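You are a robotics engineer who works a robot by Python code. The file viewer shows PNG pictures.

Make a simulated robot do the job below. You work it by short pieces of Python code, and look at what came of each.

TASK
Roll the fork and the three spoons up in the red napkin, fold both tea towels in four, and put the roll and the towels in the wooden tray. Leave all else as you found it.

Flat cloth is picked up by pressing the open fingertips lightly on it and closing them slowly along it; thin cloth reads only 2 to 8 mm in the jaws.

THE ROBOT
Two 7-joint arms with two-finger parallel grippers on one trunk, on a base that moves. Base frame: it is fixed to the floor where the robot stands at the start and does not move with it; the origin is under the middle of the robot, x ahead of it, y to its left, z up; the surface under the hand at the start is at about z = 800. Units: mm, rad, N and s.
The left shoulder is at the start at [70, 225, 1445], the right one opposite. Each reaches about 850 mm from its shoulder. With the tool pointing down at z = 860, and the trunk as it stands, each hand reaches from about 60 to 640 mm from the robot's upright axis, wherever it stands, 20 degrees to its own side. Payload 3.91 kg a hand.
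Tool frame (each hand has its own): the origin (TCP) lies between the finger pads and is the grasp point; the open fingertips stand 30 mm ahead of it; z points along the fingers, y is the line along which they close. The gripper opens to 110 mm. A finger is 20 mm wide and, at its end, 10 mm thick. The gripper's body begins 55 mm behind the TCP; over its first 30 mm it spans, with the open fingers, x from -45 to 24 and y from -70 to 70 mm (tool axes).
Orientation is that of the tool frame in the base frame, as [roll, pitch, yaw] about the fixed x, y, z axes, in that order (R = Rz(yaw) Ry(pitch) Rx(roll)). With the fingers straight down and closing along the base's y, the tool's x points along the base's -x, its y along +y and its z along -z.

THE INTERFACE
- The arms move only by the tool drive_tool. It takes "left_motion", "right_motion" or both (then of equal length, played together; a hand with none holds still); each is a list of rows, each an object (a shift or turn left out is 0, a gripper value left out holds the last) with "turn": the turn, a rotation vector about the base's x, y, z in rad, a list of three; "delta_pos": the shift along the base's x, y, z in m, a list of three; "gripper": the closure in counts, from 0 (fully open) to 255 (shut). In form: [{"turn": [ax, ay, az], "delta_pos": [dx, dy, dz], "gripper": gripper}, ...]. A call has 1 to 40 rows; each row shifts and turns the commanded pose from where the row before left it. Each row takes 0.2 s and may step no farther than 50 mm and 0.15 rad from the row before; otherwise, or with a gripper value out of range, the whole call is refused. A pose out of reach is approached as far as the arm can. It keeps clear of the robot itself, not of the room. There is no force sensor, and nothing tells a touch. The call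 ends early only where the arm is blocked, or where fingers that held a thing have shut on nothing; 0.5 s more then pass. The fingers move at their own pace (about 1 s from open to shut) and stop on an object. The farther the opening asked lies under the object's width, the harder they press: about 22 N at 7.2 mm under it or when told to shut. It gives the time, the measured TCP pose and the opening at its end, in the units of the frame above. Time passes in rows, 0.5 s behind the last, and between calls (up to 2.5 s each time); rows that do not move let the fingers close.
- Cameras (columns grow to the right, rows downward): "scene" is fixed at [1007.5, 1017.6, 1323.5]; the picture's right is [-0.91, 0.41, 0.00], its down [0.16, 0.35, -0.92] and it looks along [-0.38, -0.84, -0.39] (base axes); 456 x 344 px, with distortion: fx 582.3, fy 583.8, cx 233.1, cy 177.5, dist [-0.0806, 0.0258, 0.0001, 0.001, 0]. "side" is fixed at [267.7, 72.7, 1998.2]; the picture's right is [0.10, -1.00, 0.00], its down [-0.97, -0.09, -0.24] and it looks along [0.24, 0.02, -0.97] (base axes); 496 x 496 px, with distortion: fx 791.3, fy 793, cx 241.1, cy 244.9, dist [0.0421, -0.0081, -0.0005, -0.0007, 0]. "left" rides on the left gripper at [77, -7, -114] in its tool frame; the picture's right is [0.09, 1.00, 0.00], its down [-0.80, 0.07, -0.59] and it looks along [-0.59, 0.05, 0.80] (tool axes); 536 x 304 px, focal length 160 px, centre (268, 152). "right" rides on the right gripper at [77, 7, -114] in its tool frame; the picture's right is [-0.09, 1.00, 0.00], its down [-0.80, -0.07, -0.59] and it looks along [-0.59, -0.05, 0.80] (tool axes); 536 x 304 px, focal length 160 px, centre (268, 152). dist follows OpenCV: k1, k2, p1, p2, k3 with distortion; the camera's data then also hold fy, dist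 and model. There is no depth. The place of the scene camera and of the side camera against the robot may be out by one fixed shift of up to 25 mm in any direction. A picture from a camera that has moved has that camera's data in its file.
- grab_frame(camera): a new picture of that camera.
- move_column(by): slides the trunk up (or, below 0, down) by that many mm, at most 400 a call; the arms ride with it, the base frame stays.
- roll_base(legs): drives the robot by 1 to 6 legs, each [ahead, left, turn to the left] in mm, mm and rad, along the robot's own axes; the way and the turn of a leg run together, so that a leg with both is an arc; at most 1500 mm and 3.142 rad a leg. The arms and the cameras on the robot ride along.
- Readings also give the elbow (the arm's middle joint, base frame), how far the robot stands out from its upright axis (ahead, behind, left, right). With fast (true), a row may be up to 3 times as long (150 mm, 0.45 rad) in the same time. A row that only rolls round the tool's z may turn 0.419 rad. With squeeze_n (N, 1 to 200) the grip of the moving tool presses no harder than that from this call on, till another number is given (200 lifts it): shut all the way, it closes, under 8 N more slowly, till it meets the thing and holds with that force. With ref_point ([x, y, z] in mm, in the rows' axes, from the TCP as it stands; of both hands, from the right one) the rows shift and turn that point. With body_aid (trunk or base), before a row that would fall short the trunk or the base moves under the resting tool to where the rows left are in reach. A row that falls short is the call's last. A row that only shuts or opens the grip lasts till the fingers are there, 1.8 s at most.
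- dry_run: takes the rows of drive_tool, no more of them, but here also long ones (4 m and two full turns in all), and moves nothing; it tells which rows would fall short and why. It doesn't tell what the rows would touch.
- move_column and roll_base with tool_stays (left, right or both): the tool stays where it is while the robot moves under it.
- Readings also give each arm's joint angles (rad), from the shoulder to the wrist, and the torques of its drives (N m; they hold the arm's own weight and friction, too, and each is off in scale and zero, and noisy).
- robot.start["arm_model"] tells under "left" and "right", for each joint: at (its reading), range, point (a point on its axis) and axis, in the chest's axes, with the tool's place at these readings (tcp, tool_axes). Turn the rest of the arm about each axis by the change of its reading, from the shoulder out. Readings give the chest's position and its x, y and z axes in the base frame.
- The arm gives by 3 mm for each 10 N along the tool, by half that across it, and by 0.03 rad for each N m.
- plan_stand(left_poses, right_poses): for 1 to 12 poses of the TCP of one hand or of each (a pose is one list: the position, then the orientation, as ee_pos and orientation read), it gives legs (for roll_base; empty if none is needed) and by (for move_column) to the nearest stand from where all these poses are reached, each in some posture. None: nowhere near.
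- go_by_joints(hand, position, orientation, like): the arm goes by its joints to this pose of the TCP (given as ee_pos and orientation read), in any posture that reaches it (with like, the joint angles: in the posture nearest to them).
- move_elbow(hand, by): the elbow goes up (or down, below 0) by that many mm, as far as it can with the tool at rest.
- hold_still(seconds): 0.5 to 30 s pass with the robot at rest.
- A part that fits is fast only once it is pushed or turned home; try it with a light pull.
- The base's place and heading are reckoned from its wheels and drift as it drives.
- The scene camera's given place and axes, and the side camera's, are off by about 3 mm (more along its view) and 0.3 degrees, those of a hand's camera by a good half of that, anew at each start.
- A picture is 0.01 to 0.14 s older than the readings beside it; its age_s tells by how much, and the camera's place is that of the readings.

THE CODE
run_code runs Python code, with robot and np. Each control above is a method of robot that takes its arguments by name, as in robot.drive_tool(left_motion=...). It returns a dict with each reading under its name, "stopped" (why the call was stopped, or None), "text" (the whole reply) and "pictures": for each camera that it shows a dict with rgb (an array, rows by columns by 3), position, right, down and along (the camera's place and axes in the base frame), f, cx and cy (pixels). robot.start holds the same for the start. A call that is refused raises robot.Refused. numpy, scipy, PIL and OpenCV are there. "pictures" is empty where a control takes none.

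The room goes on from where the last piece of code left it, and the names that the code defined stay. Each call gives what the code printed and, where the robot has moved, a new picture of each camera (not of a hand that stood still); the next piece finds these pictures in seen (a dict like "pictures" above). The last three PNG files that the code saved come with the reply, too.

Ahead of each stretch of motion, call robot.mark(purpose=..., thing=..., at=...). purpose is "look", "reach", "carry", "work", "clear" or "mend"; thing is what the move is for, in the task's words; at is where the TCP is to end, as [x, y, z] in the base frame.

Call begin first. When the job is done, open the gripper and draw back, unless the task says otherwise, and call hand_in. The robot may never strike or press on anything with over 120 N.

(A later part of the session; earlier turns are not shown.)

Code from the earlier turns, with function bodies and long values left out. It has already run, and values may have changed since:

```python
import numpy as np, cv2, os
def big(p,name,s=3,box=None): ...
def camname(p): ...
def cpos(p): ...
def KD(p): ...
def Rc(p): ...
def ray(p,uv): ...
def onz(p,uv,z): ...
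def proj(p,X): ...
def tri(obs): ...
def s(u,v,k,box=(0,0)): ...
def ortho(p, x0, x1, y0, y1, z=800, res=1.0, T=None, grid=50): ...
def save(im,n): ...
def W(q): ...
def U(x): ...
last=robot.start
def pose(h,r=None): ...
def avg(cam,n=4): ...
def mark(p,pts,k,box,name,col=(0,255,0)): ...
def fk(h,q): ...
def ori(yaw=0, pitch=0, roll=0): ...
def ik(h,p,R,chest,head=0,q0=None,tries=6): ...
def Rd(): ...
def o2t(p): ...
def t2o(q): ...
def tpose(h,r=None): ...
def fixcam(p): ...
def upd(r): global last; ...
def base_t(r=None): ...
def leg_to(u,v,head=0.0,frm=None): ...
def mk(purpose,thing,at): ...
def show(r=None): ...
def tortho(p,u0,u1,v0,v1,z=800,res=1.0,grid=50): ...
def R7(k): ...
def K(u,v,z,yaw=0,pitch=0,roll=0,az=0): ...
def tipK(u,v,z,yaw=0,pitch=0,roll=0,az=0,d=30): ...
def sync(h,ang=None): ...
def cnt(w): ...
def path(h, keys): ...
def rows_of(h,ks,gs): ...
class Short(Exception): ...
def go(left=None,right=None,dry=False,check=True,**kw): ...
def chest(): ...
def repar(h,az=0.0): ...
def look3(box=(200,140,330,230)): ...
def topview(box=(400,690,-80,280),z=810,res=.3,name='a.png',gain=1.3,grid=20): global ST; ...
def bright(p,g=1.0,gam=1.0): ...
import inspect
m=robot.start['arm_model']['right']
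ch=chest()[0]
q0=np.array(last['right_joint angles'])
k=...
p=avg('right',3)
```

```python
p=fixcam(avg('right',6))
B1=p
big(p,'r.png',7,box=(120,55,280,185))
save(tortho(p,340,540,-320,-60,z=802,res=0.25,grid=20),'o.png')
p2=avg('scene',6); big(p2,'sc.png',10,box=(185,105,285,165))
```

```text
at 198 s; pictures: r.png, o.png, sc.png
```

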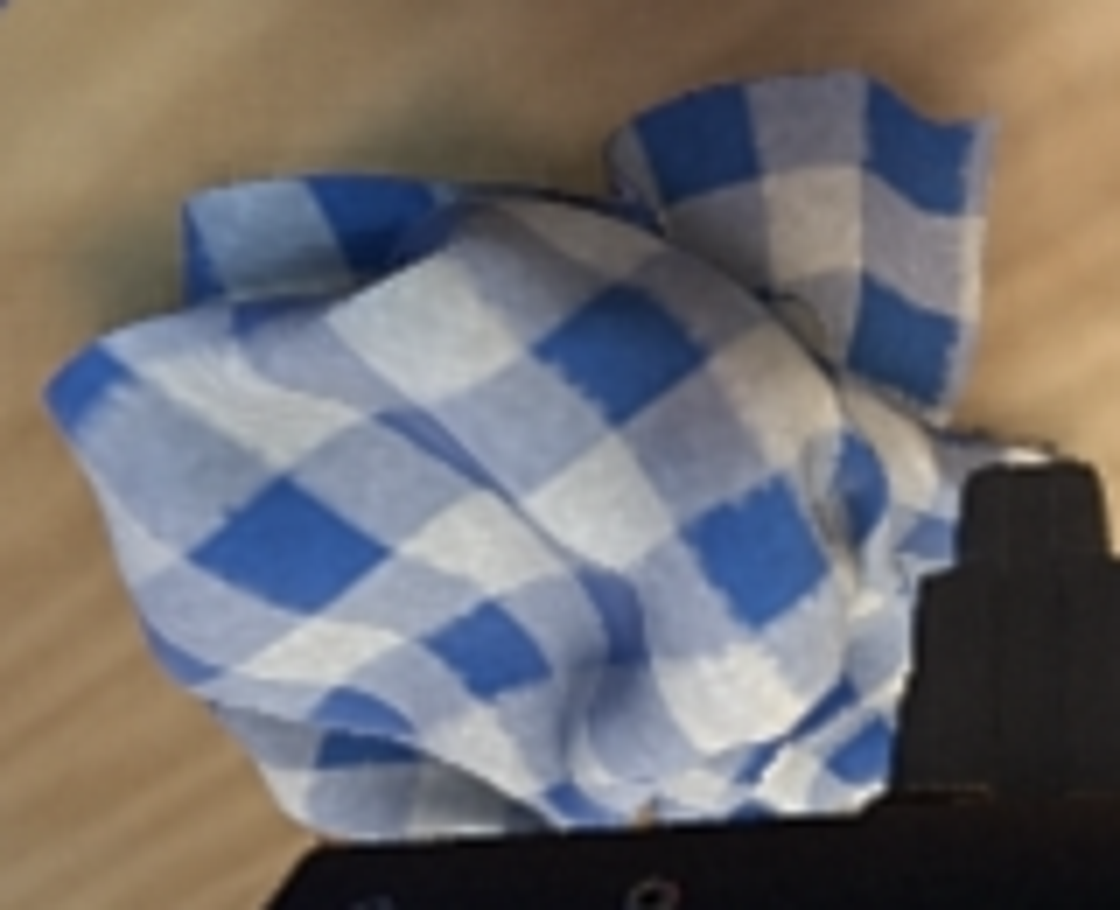

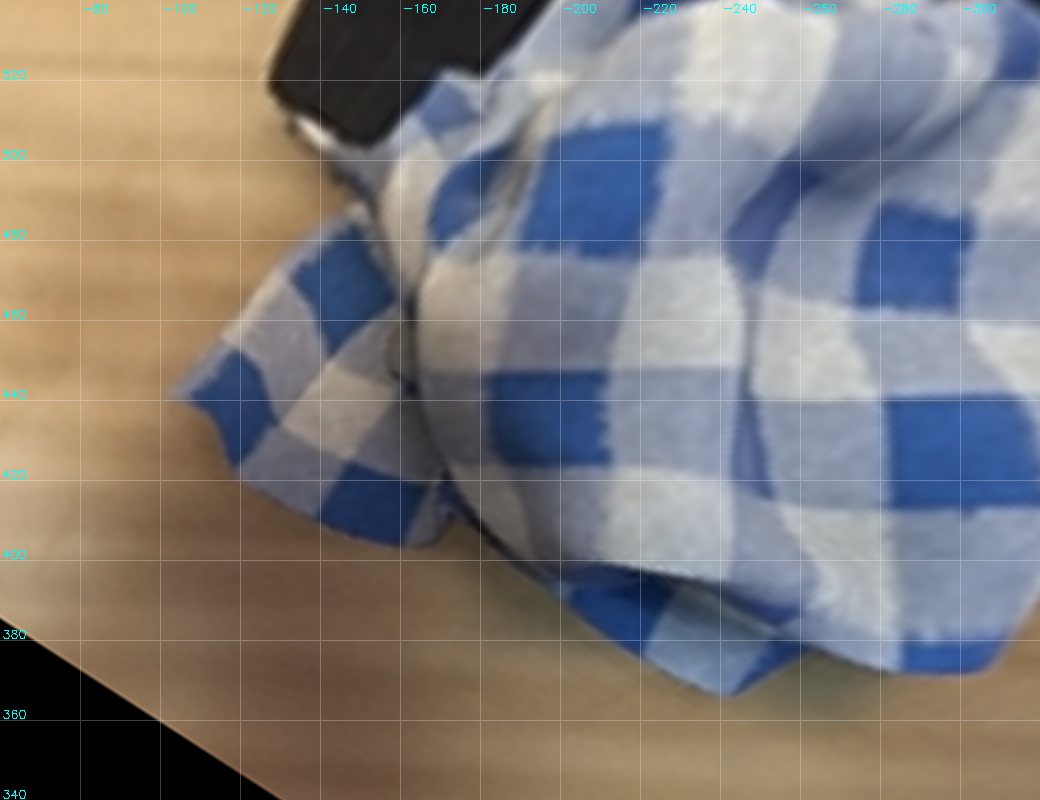

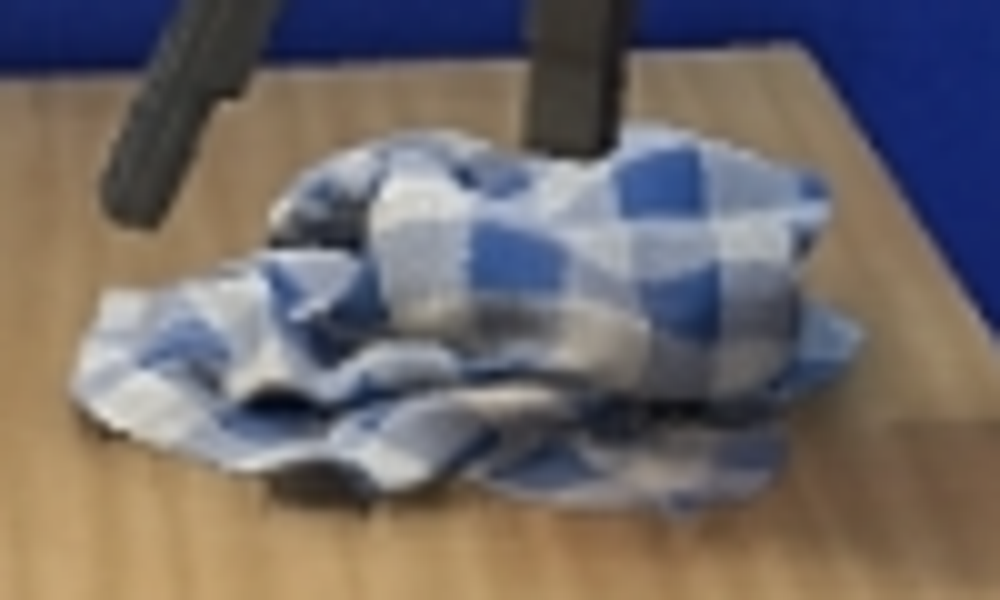

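```python
mk('mend','blue tea towel corner',(433,-136,829))
go(right=[(4,tipK(446,-121,835,-40,2),44),(3,tipK(440,-128,808,-43),45),(2,tipK(433,-136,804,-43),45),(2,tipK(433,-136,799.5,-43),45),(1,None,45)])
p=avg('right',3); big(p,'r0.png',6,box=(190,90,330,190))
```

```text
right at [ 433.  -135.1  831.7] err [0.  0.9 2.2] rot [-0.  -0.1 -0. ] w 44.4 q [-0.4  -0.02  0.1   1.63 -0.05 -1.23  0.7 ] tq [1.42, 0.26, -0.36, 8.07, 0.06, 0.38, -0.04]
at 200 s; pictures: scene, right, side, r0.png
```

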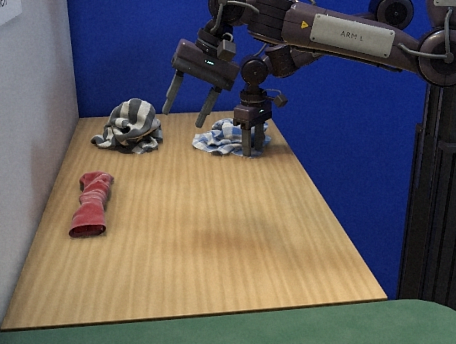

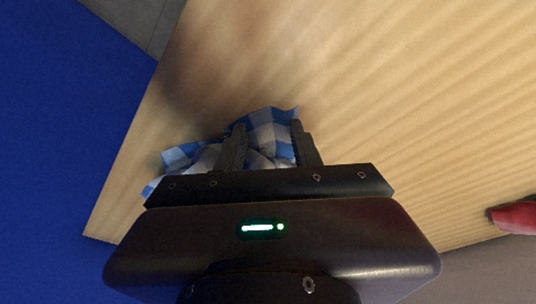

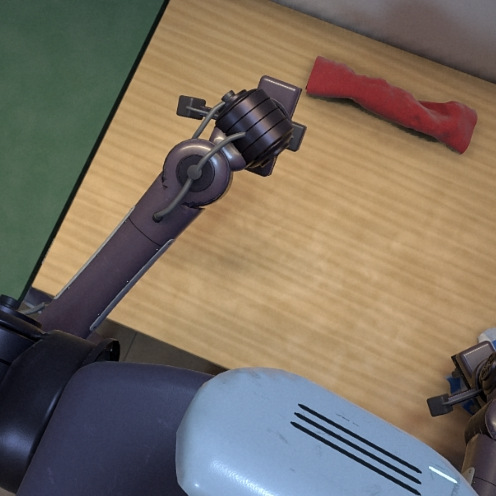

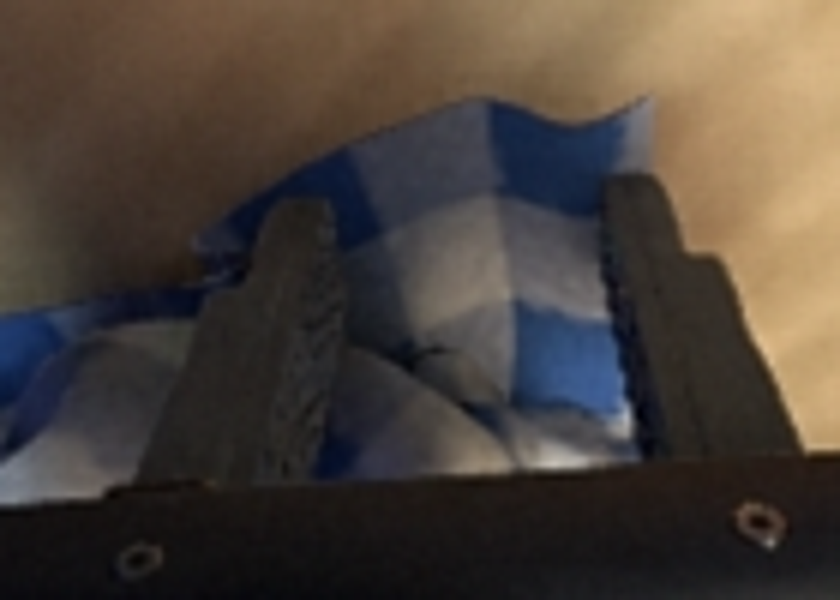

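```python
go(right=[(10,None,(0,)),(2,None,0)])
p=avg('right',3); big(p,'r0.png',6,box=(190,90,330,190))
```

```text
right at [ 433.4 -134.9  831.8] err [0.4 1.1 2.3] rot [-0.2 -0.2 -0. ] w 3.0 q [-0.41 -0.02  0.09  1.64 -0.04 -1.22  0.7 ] tq [0.85, -0.31, 0.0, 7.97, -0.07, -0.06, -0.09]
at 205 s; pictures: scene, right, side, r0.png
```

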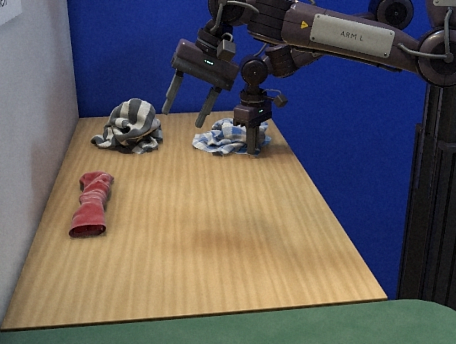

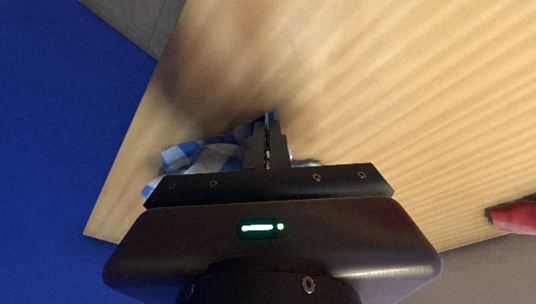

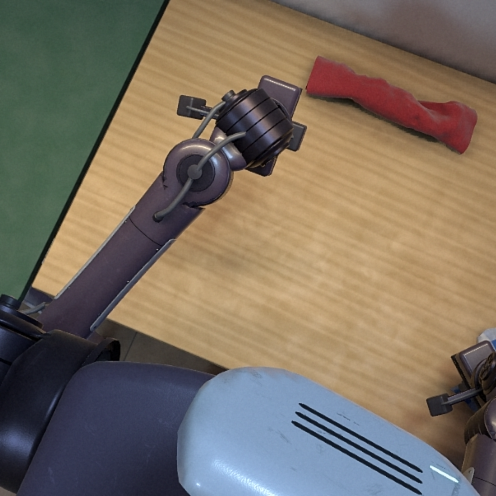

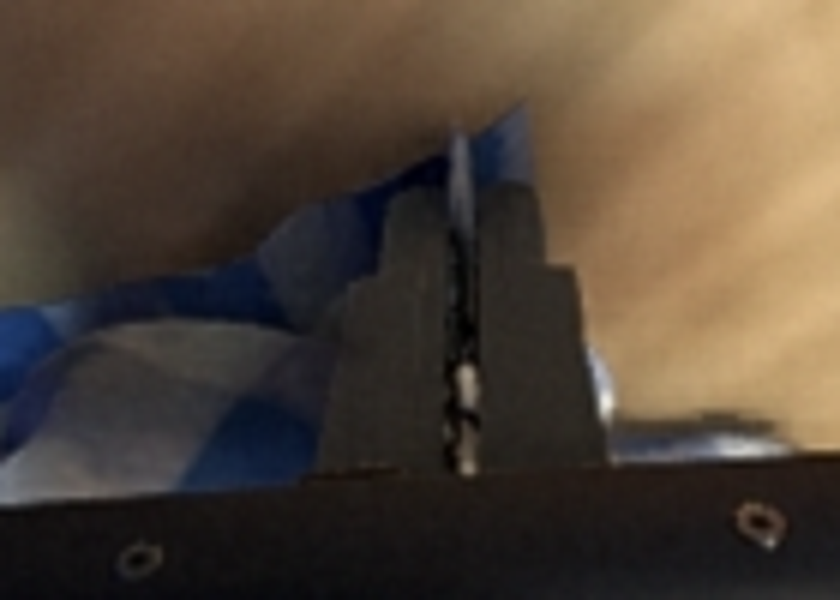

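```python
mk('carry','blue tea towel',(635,0,1385))
keys=[(3,tipK(442,-124,840,-42),0),(6,tipK(500,-80,990,-10,14),0),(7,tipK(590,-25,1180,30,40),0),(7,tipK(665,5,1370,65,62),0)]
go(right=keys)
robot.hold_still(seconds=1.0)
p=avg('scene',3); big(p,'sc.png',3,box=(60,0,380,260))
```

```text
right at [ 639.7    5.6 1384.2] err [1.2 0.6 0.1] rot [ 0.1 -0.   0.2] w 3.0 q [ 2.41  0.57 -2.02  2.31 -1.25 -0.55  2.13] tq [10.67, -0.4, 6.96, -4.91, -0.15, -1.14, -0.1]
at 215 s; pictures: scene, right, side, sc.png
```

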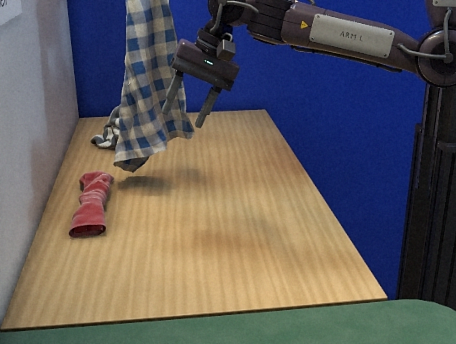

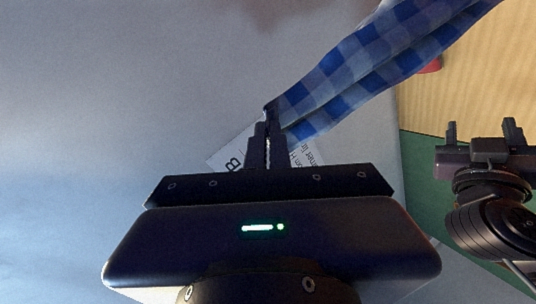

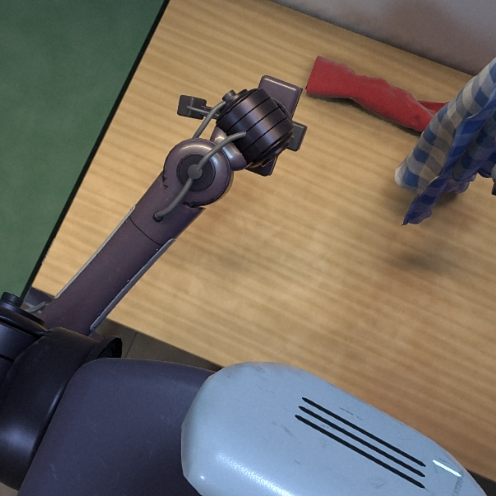

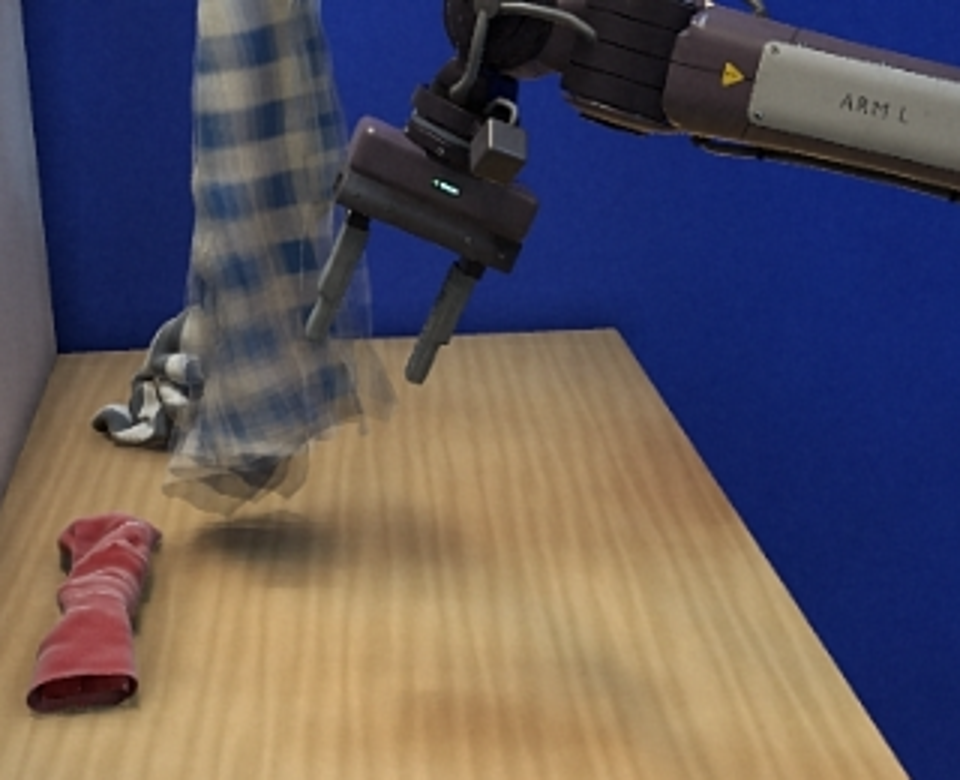

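```python
robot.hold_still(seconds=5.0)
A={c:robot.grab_frame(camera=c)['pictures'][c] for c in ['scene','side','left','right']}
big(A['scene'],'sc.png',5,box=(80,0,260,200))
big(bright(A['side'],1.3,0.8) if isinstance(bright(A['side'],1.3,0.8),dict) else A['side'],'sd.png',5,box=(360,40,496,240))
big(A['left'],'l.png',2)
print(last['right_elbow'], U(np.array(last['right_elbow'])))
```

```text
[292.0, -350.0, 1634.0] [ 379.82 -251.99 1634.  ]
at 222 s; pictures: scene, side, sc.png, sd.png, l.png
```

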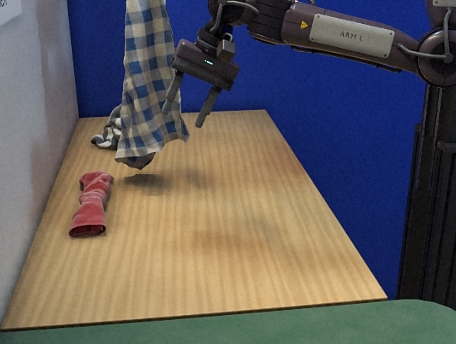

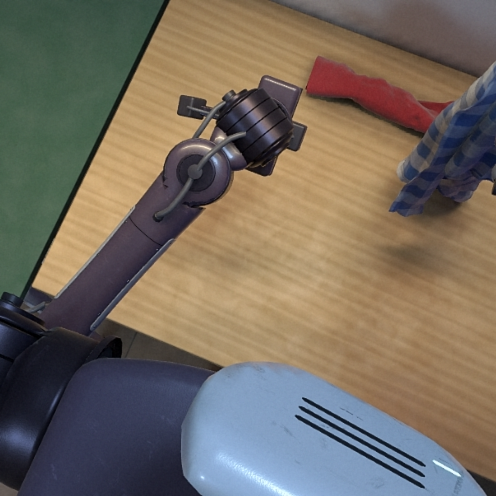

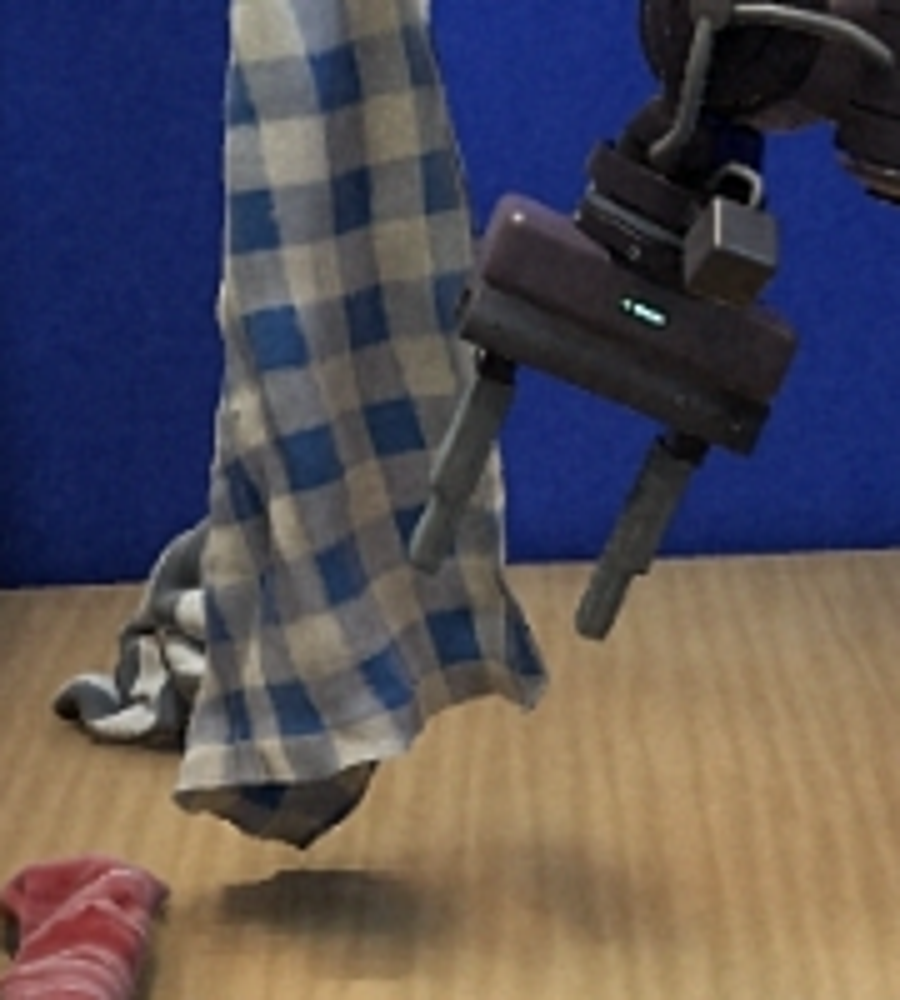

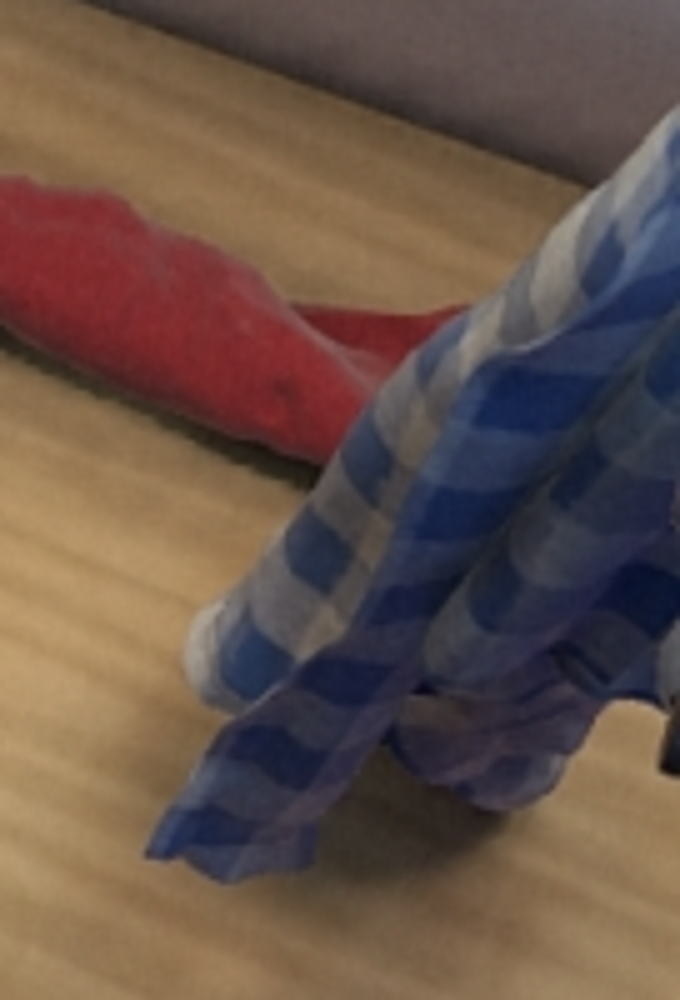

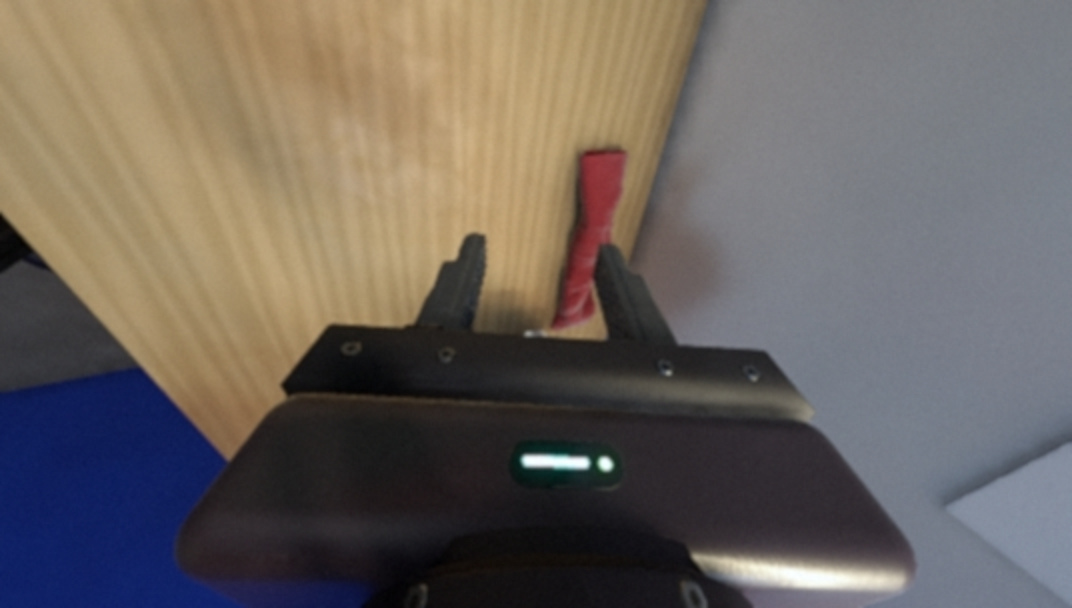

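```python
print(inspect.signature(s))
def zp(u,v,k,box): return (box[0]+u/k-0.5+0.0, box[1]+v/k-0.5)
print(s(546,683,5,(80,0,260,200)), zp(546,683,5,(80,0,260,200)))
print(tri([(A['scene'],s(546,683,5,(80,0,260,200))),(A['side'],s(147,857,5,(360,40,496,240)))]))
print(tri([(A['scene'],s(533,708,5,(80,0,260,200))),(A['side'],s(228,882,5,(360,40,496,240)))]))
print(tri([(A['scene'],s(175,797,5,(80,0,260,200))),(A['side'],s(195,640,5,(360,40,496,240)))]))
print(tri([(A['scene'],s(303,847,5,(80,0,260,200))),(A['side'],s(510,808,5,(360,40,496,240)))]))
fr=[robot.grab_frame(camera='side') for i in range(6)]
print([f.get('time_s') for f in fr])
ims=[f['pictures']['side']['rgb'][140:240,376:496] for f in fr]
import cv2
im=np.vstack([np.hstack(ims[:3]),np.hstack(ims[3:])]); save(cv2.resize(im,None,fx=3,fy=3,interpolation=cv2.INTER_CUBIC),'m.png')
big(A['right'],'r.png',4,box=(240,0,536,180))
```

```text
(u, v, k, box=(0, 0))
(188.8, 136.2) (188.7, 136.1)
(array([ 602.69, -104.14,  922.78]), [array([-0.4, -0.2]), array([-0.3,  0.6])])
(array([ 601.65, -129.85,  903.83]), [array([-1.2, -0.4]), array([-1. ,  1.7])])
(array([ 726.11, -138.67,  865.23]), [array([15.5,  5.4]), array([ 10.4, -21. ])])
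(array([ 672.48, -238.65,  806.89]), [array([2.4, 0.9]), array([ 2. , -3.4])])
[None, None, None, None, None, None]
at 222 s; pictures: m.png, r.png
```

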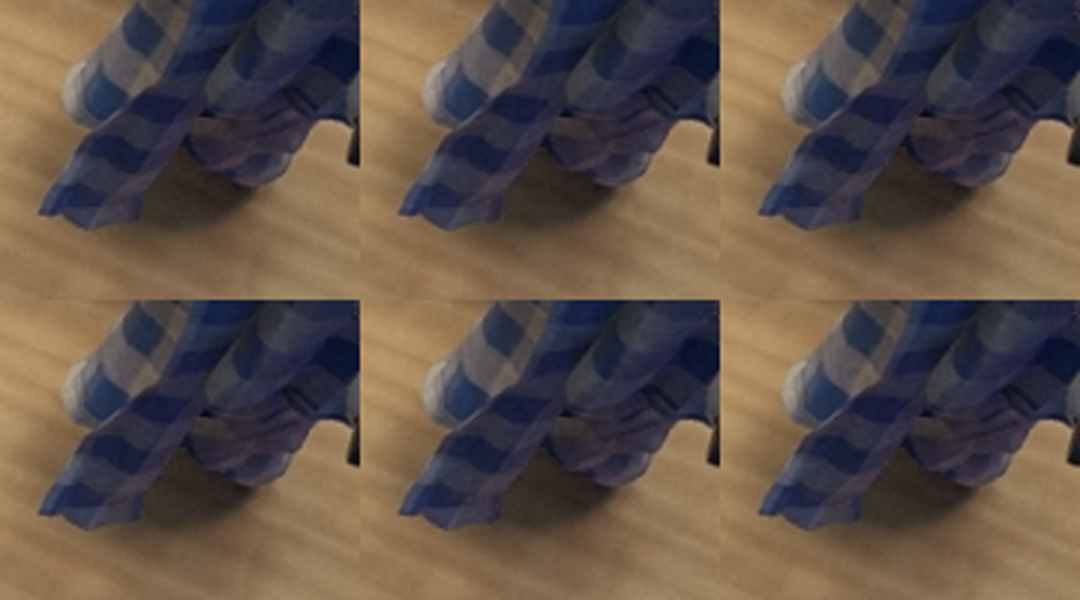

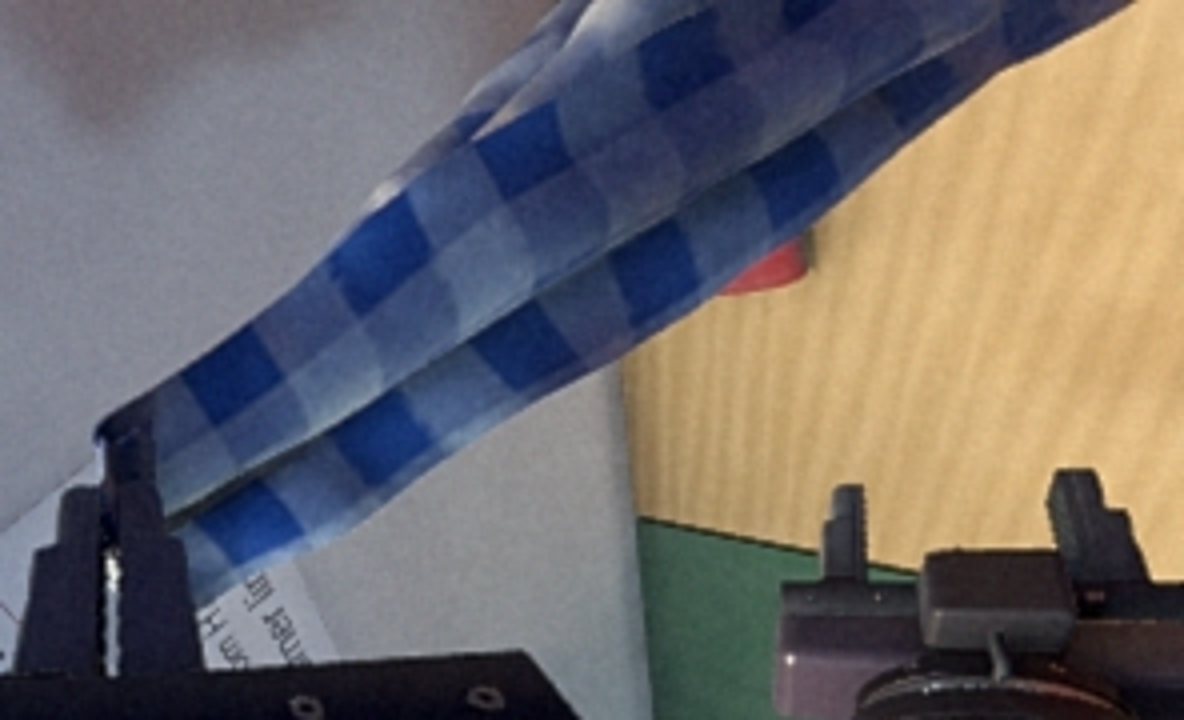

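```python
bs=(80,0,260,200); bd=(360,40,496,240)
for a,b in [((546,683),(147,857)),((533,708),(228,882)),((505,575),(232,722)),((527,620),(195,785)),((500,470),(340,635)),((495,693),(312,866))]:
    X,e=tri([(A['scene'],s(*a,5,bs)),(A['side'],s(*b,5,bd))]); print(U(X).round(0),np.round(e,1).tolist())
k=tipK(598,120,975,-90,0,-58,14); print(R7(k).round(2))
mk('reach','blue tea towel corner',(612,60,932))
go(left=[(5,tipK(600,200,1000,-90,12,-28,6),54),(6,k,54)])
robot.hold_still(seconds=1.0)
A={c:robot.grab_frame(camera=c)['pictures'][c] for c in ['scene','side','left']}
A['left']=fixcam(A['left'])
big(A['scene'],'sc.png',5,box=bs)
big(A['side'],'sd.png',5,box=(330,100,496,280))
big(A['left'],'l.png',4,box=(130,0,410,200))
```

```text
[607.  72. 923.] [[-0.4, -0.2], [-0.3, 0.6]]
[614.  47. 904.] [[-1.2, -0.4], [-1.0, 1.7]]
[628.  68. 973.] [[-3.0, -1.2], [-2.5, 4.3]]
[618.  70. 952.] [[-2.0, -0.8], [-1.7, 2.9]]
[ 635.   55. 1019.] [[-6.3, -2.7], [-5.7, 9.7]]
[628.  27. 904.] [[-0.7, -0.3], [-0.6, 1.0]]
[[-0.13  0.97  0.21]
 [ 0.51  0.24 -0.82]
 [-0.85 -0.   -0.53]]
left at [592.5 144.6 991.1] err [ 0.6 -0.1  0.2] rot [ 0.3 -0.4  0. ] w 54.0 q [ 0.16  0.38 -0.39  1.46 -1.03 -0.15  0.13] tq [10.59, 0.81, 3.72, 6.37, 0.24, 1.02, -0.15]
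at 228 s; pictures: scene, left, side, sc.png, sd.png, l.png
```

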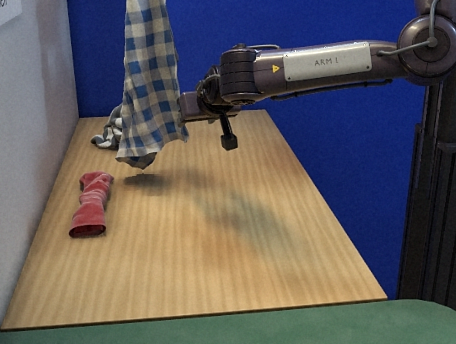

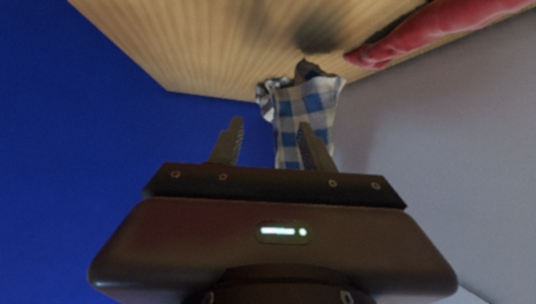

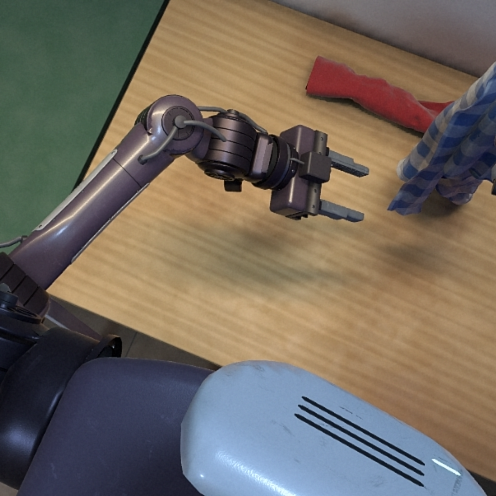

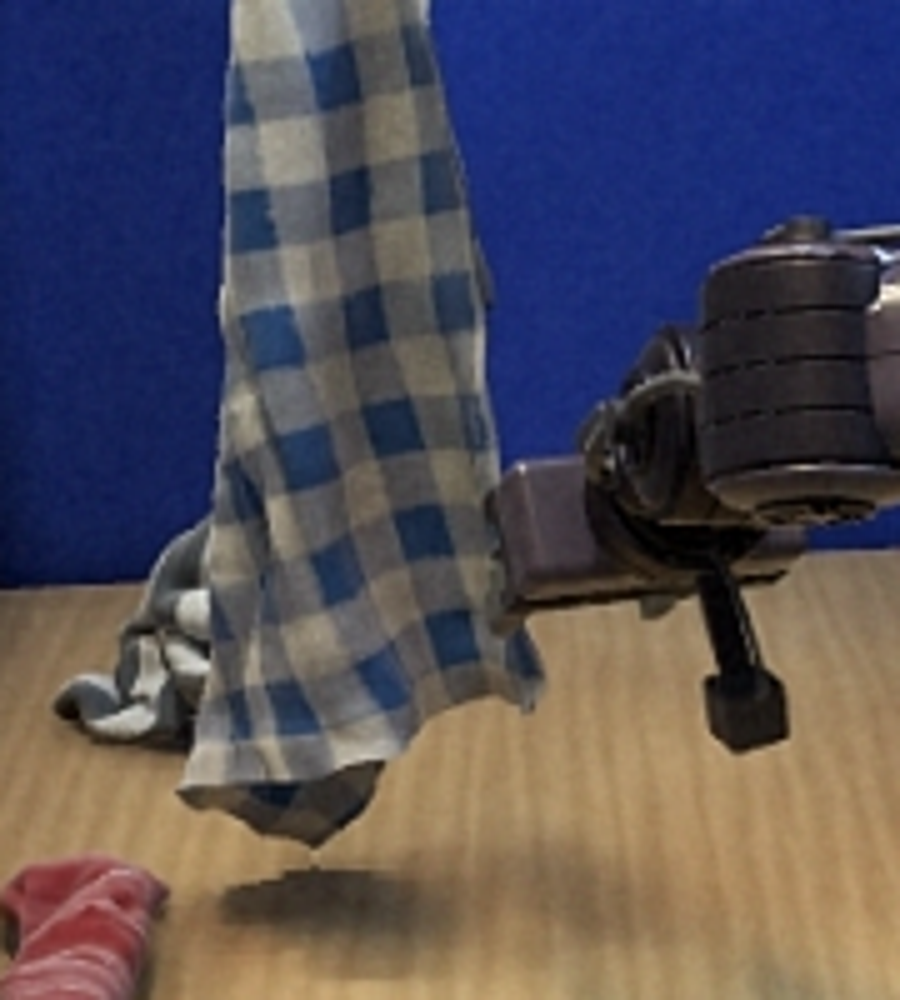

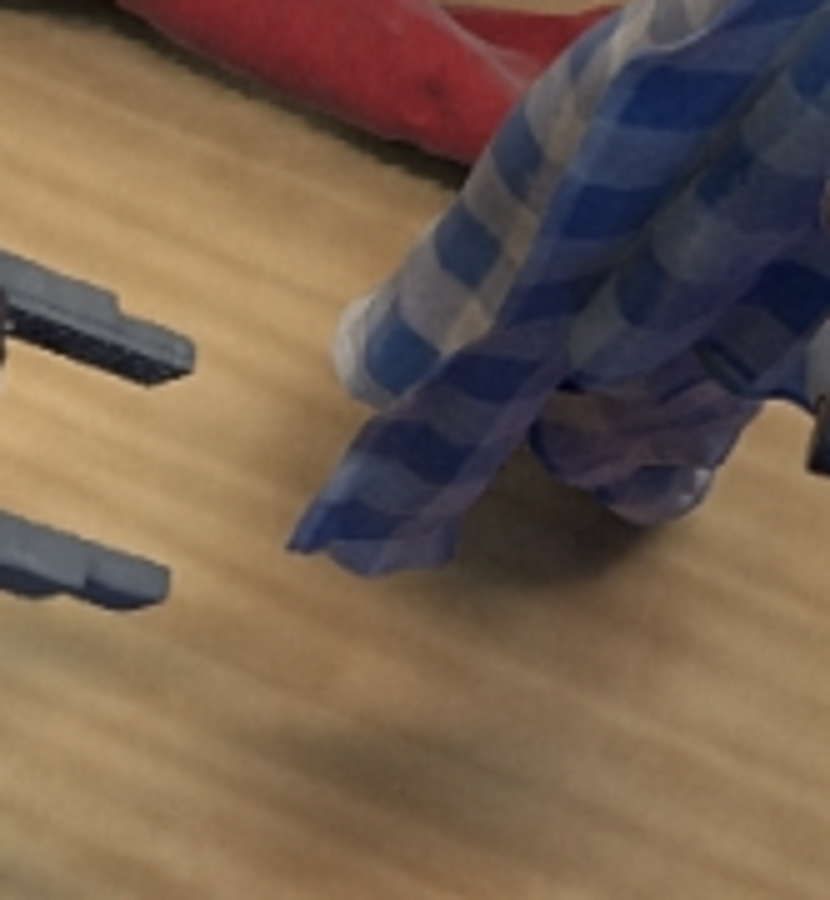

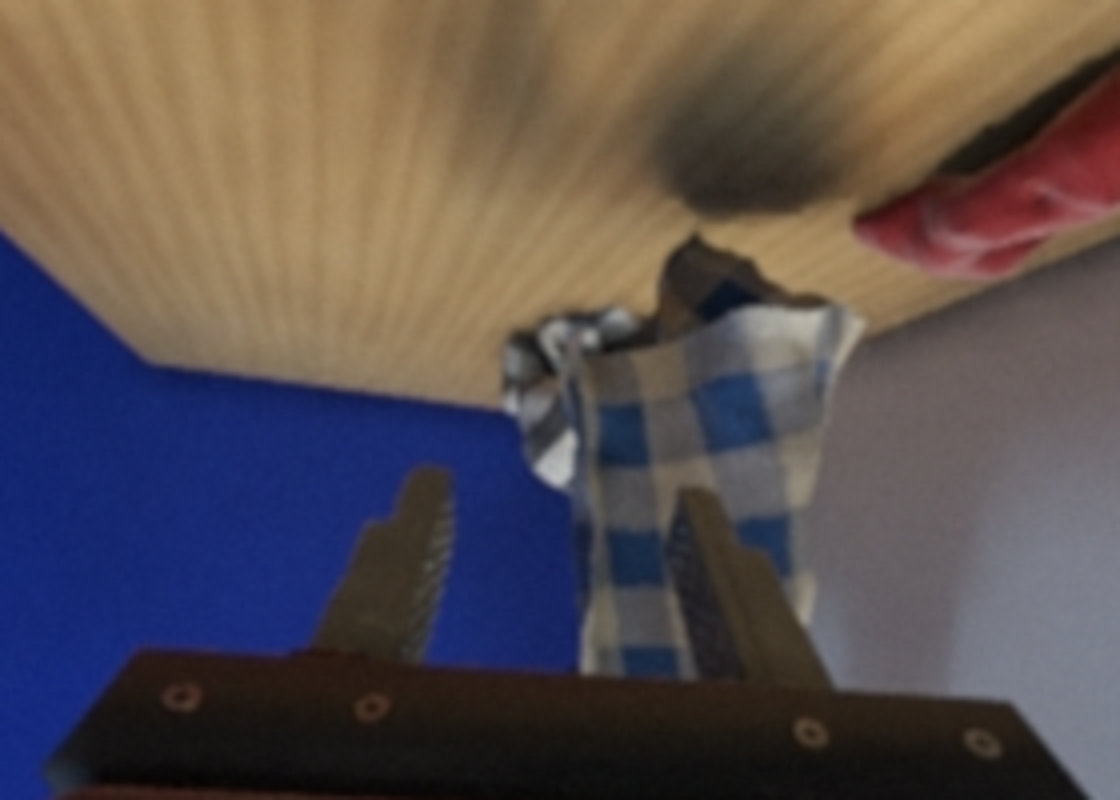

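```python
bd2=(330,100,496,280)
X,e=tri([(A['scene'],s(544,680,5,bs)),(A['side'],s(287,548,5,bd2))]); print(U(X).round(0),np.round(e,1).tolist())
print((np.array(proj(A['left'],X))-[130,0])*4)
print((np.array(proj(A['side'],W([598,120,975])))-[330,100])*5)
go(left=[(5,tipK(619,45,923,-90,0,-58,14),46),(1,None,46)])
A={c:robot.grab_frame(camera=c)['pictures'][c] for c in ['scene','side','left']}
big(A['side'],'sd.png',5,box=bd2)
big(A['left'],'l.png',4,box=(130,0,410,200))
```

```text
[608.  76. 925.] [[-0.3, -0.1], [-0.2, 0.4]]
[[550.48 368.15]]
[[150.63 470.07]]
left at [612.8  68.6 939.1] err [-0.  -1.1  0.2] rot [ 0.1 -0.3  0. ] w 45.9 q [ 0.29  0.19 -0.53  1.13 -0.88 -0.14 -0.02] tq [10.94, -1.17, 2.87, 6.66, 0.05, 0.82, -0.06]
at 229 s; pictures: scene, left, side, sd.png, l.png
```

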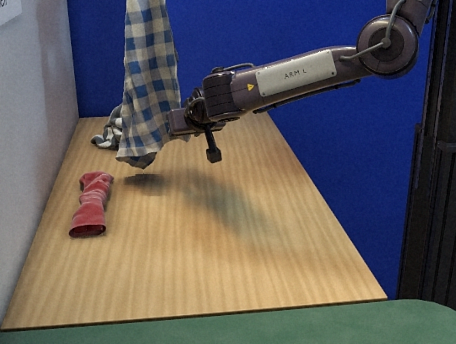

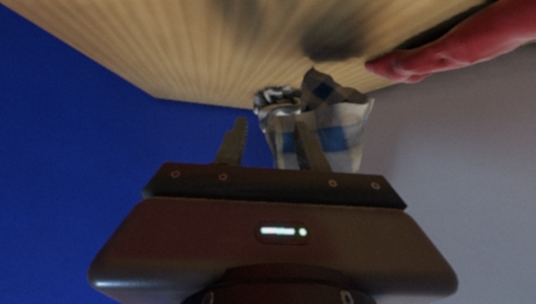

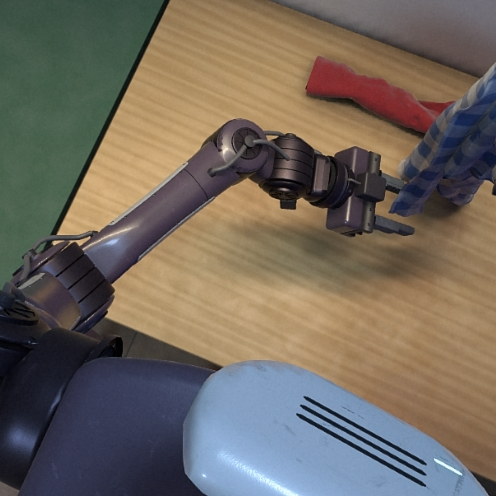

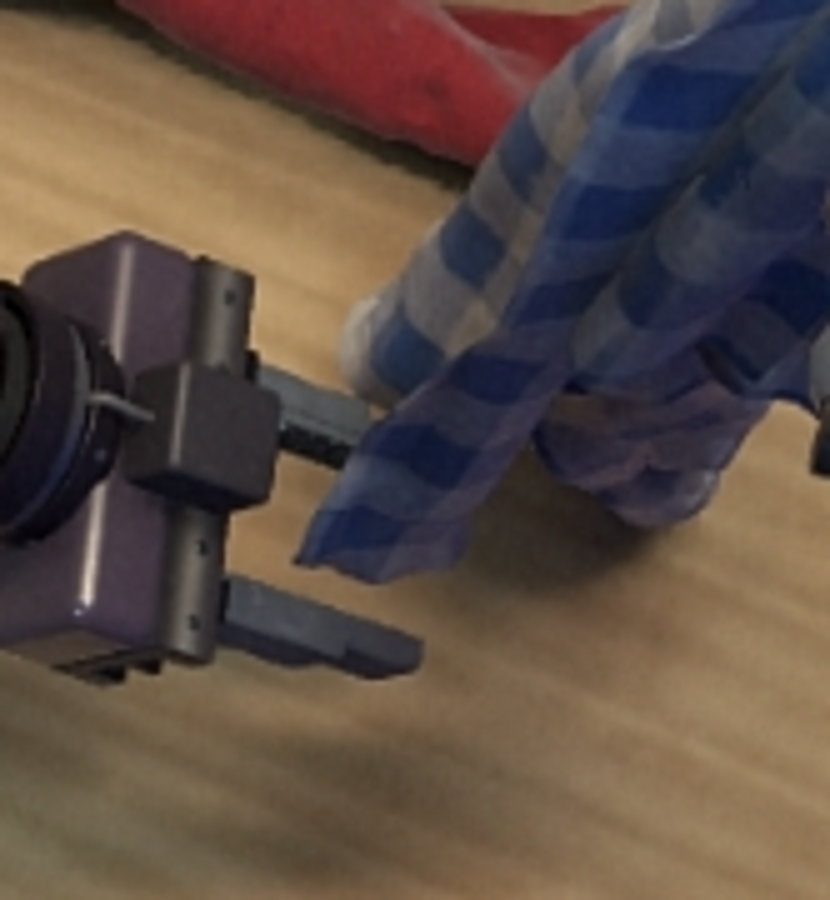

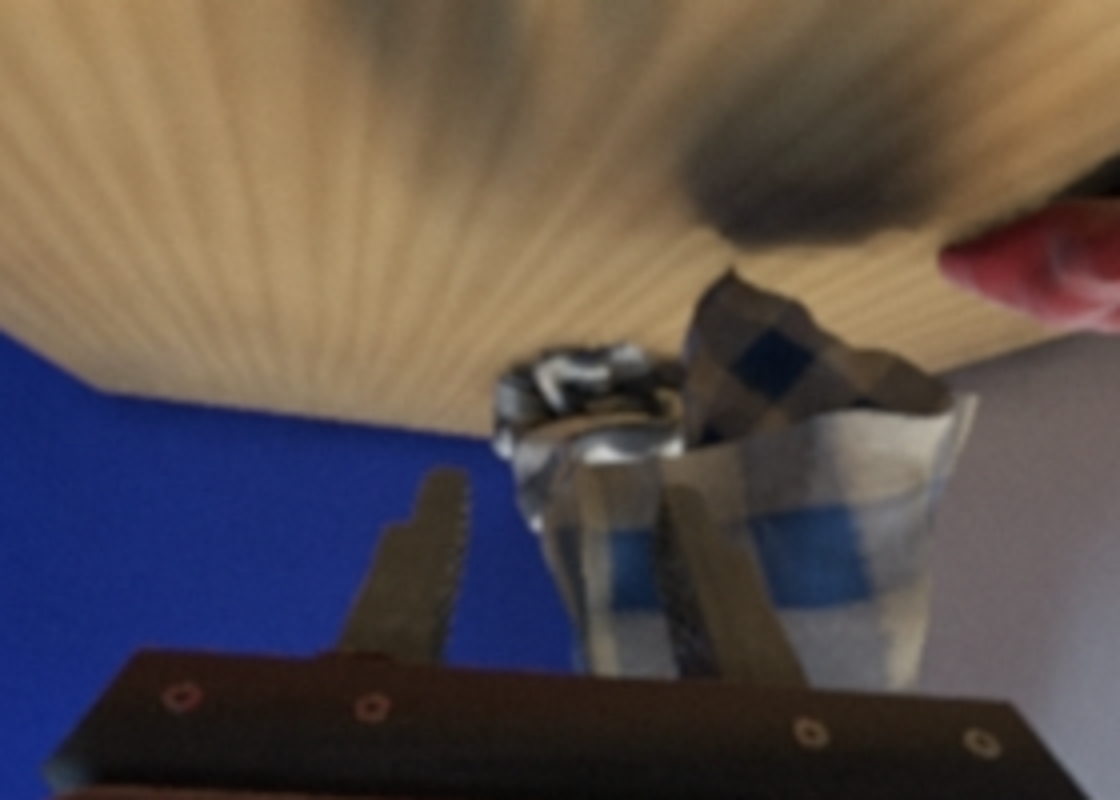

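```python
go(left=[(5,None,(0,)),(2,None,0)])
A={c:robot.grab_frame(camera=c)['pictures'][c] for c in ['scene','side','left']}
big(A['side'],'sd.png',6,box=(350,160,470,260))
big(A['left'],'l.png',6,box=(200,70,360,180))
```

```text
left at [612.5  68.6 939.1] err [-0.4 -1.   0.2] rot [ 0.2 -0.2 -0. ] w 1.9 q [ 0.29  0.19 -0.53  1.13 -0.88 -0.15 -0.02] tq [11.66, -1.68, 2.81, 6.49, 0.02, 0.92, -0.09]
at 233 s; pictures: scene, left, side, sd.png, l.png
```

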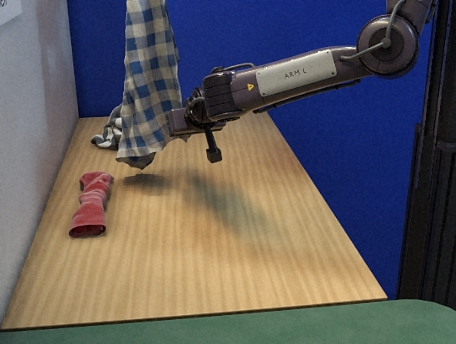

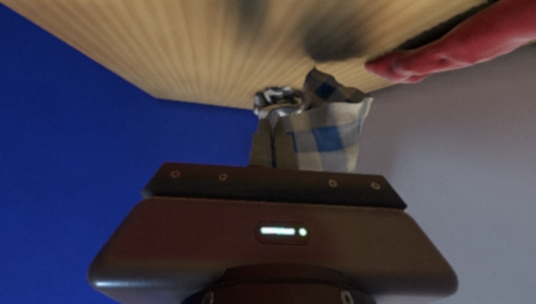

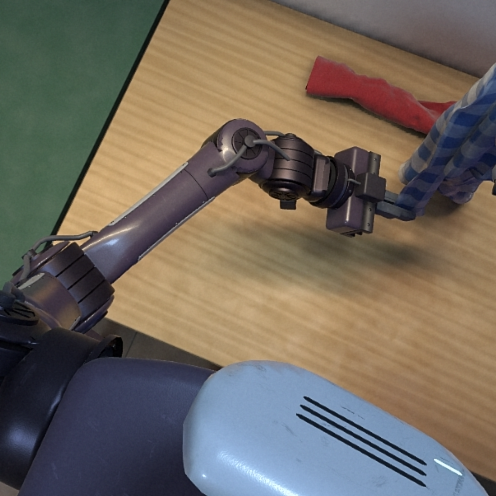

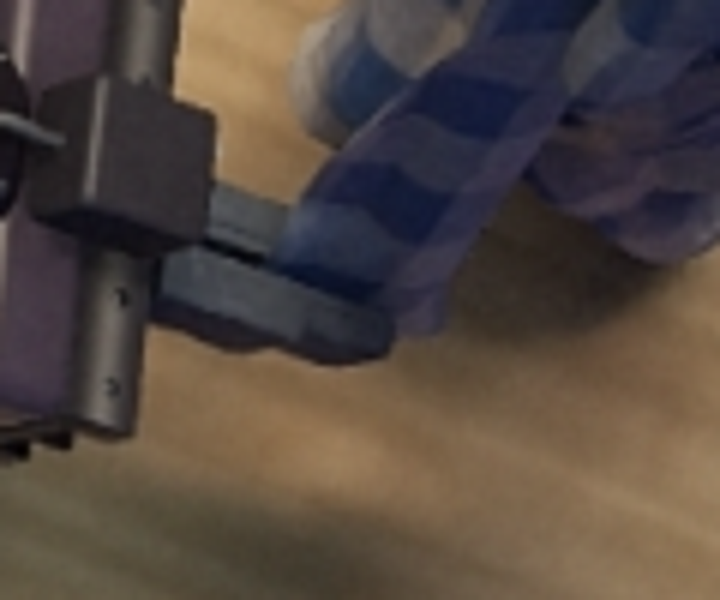

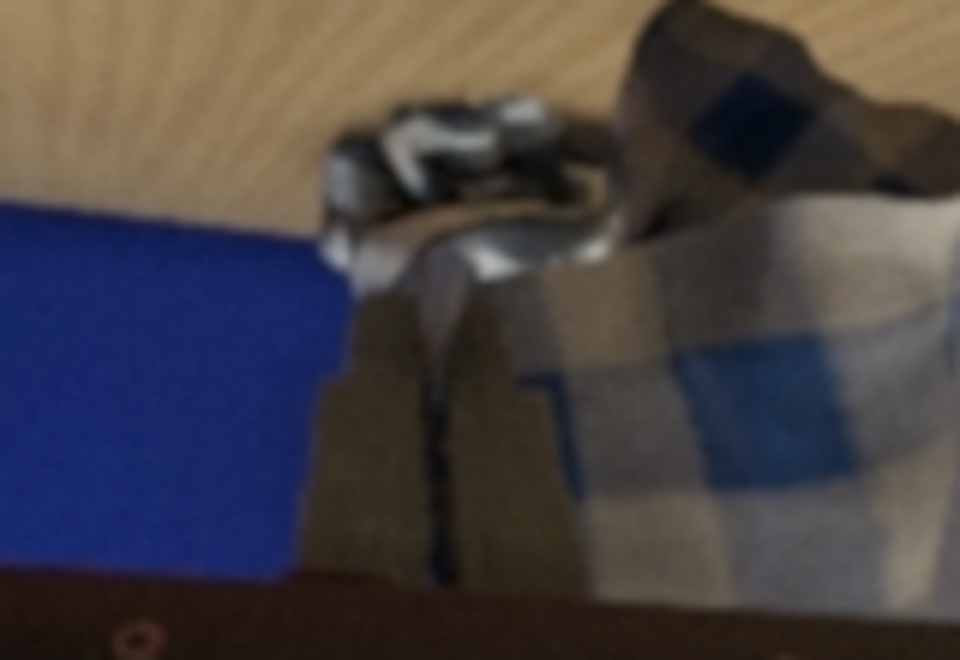

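```python
L=[(5,tipK(610,150,975,-90,8,-42,10),0),(7,tipK(570,300,1100,-90,28,-15,3),0),(6,tipK(520,365,1160,-90,42,0,0),0)]
Rr=[(5,tipK(650,-10,1345,70,59),0),(7,tipK(590,-50,1240,82,50),0),(6,tipK(520,-67,1160,90,42),0)]
def tips_of(k): return np.array(k[:3])+30*R7(k)[:,2]
for a,b in zip(L,Rr): print(np.linalg.norm(tips_of(a[1])-tips_of(b[1])))
try: go(L,Rr,dry=True)
except Exception as e: print(e)
```

```text
405.09258201058185
377.4917217635375
432.0
18 left hand would fall short: row 16, 17, 18 (row 16: joint 4, 5 at its end (1 is at the shoulder); short by 5.0 mm and 0.017 rad; the last pose is in reach with the trunk moved by -300.0 mm; with body_aid the robot looks for a place from which the rows are in reach)
right hand would fall short: row 13, 14, 15, 16, 17 (row 13: joint 4, 5 at its end (1 is at the shoulder); short by 6.0 mm and 0.017 rad; the last pose is in reach with the trunk moved by -300.0 mm; with body_aid the robot looks for a place from which the rows are in reach)
at 233 s; pictures: scene, side
```

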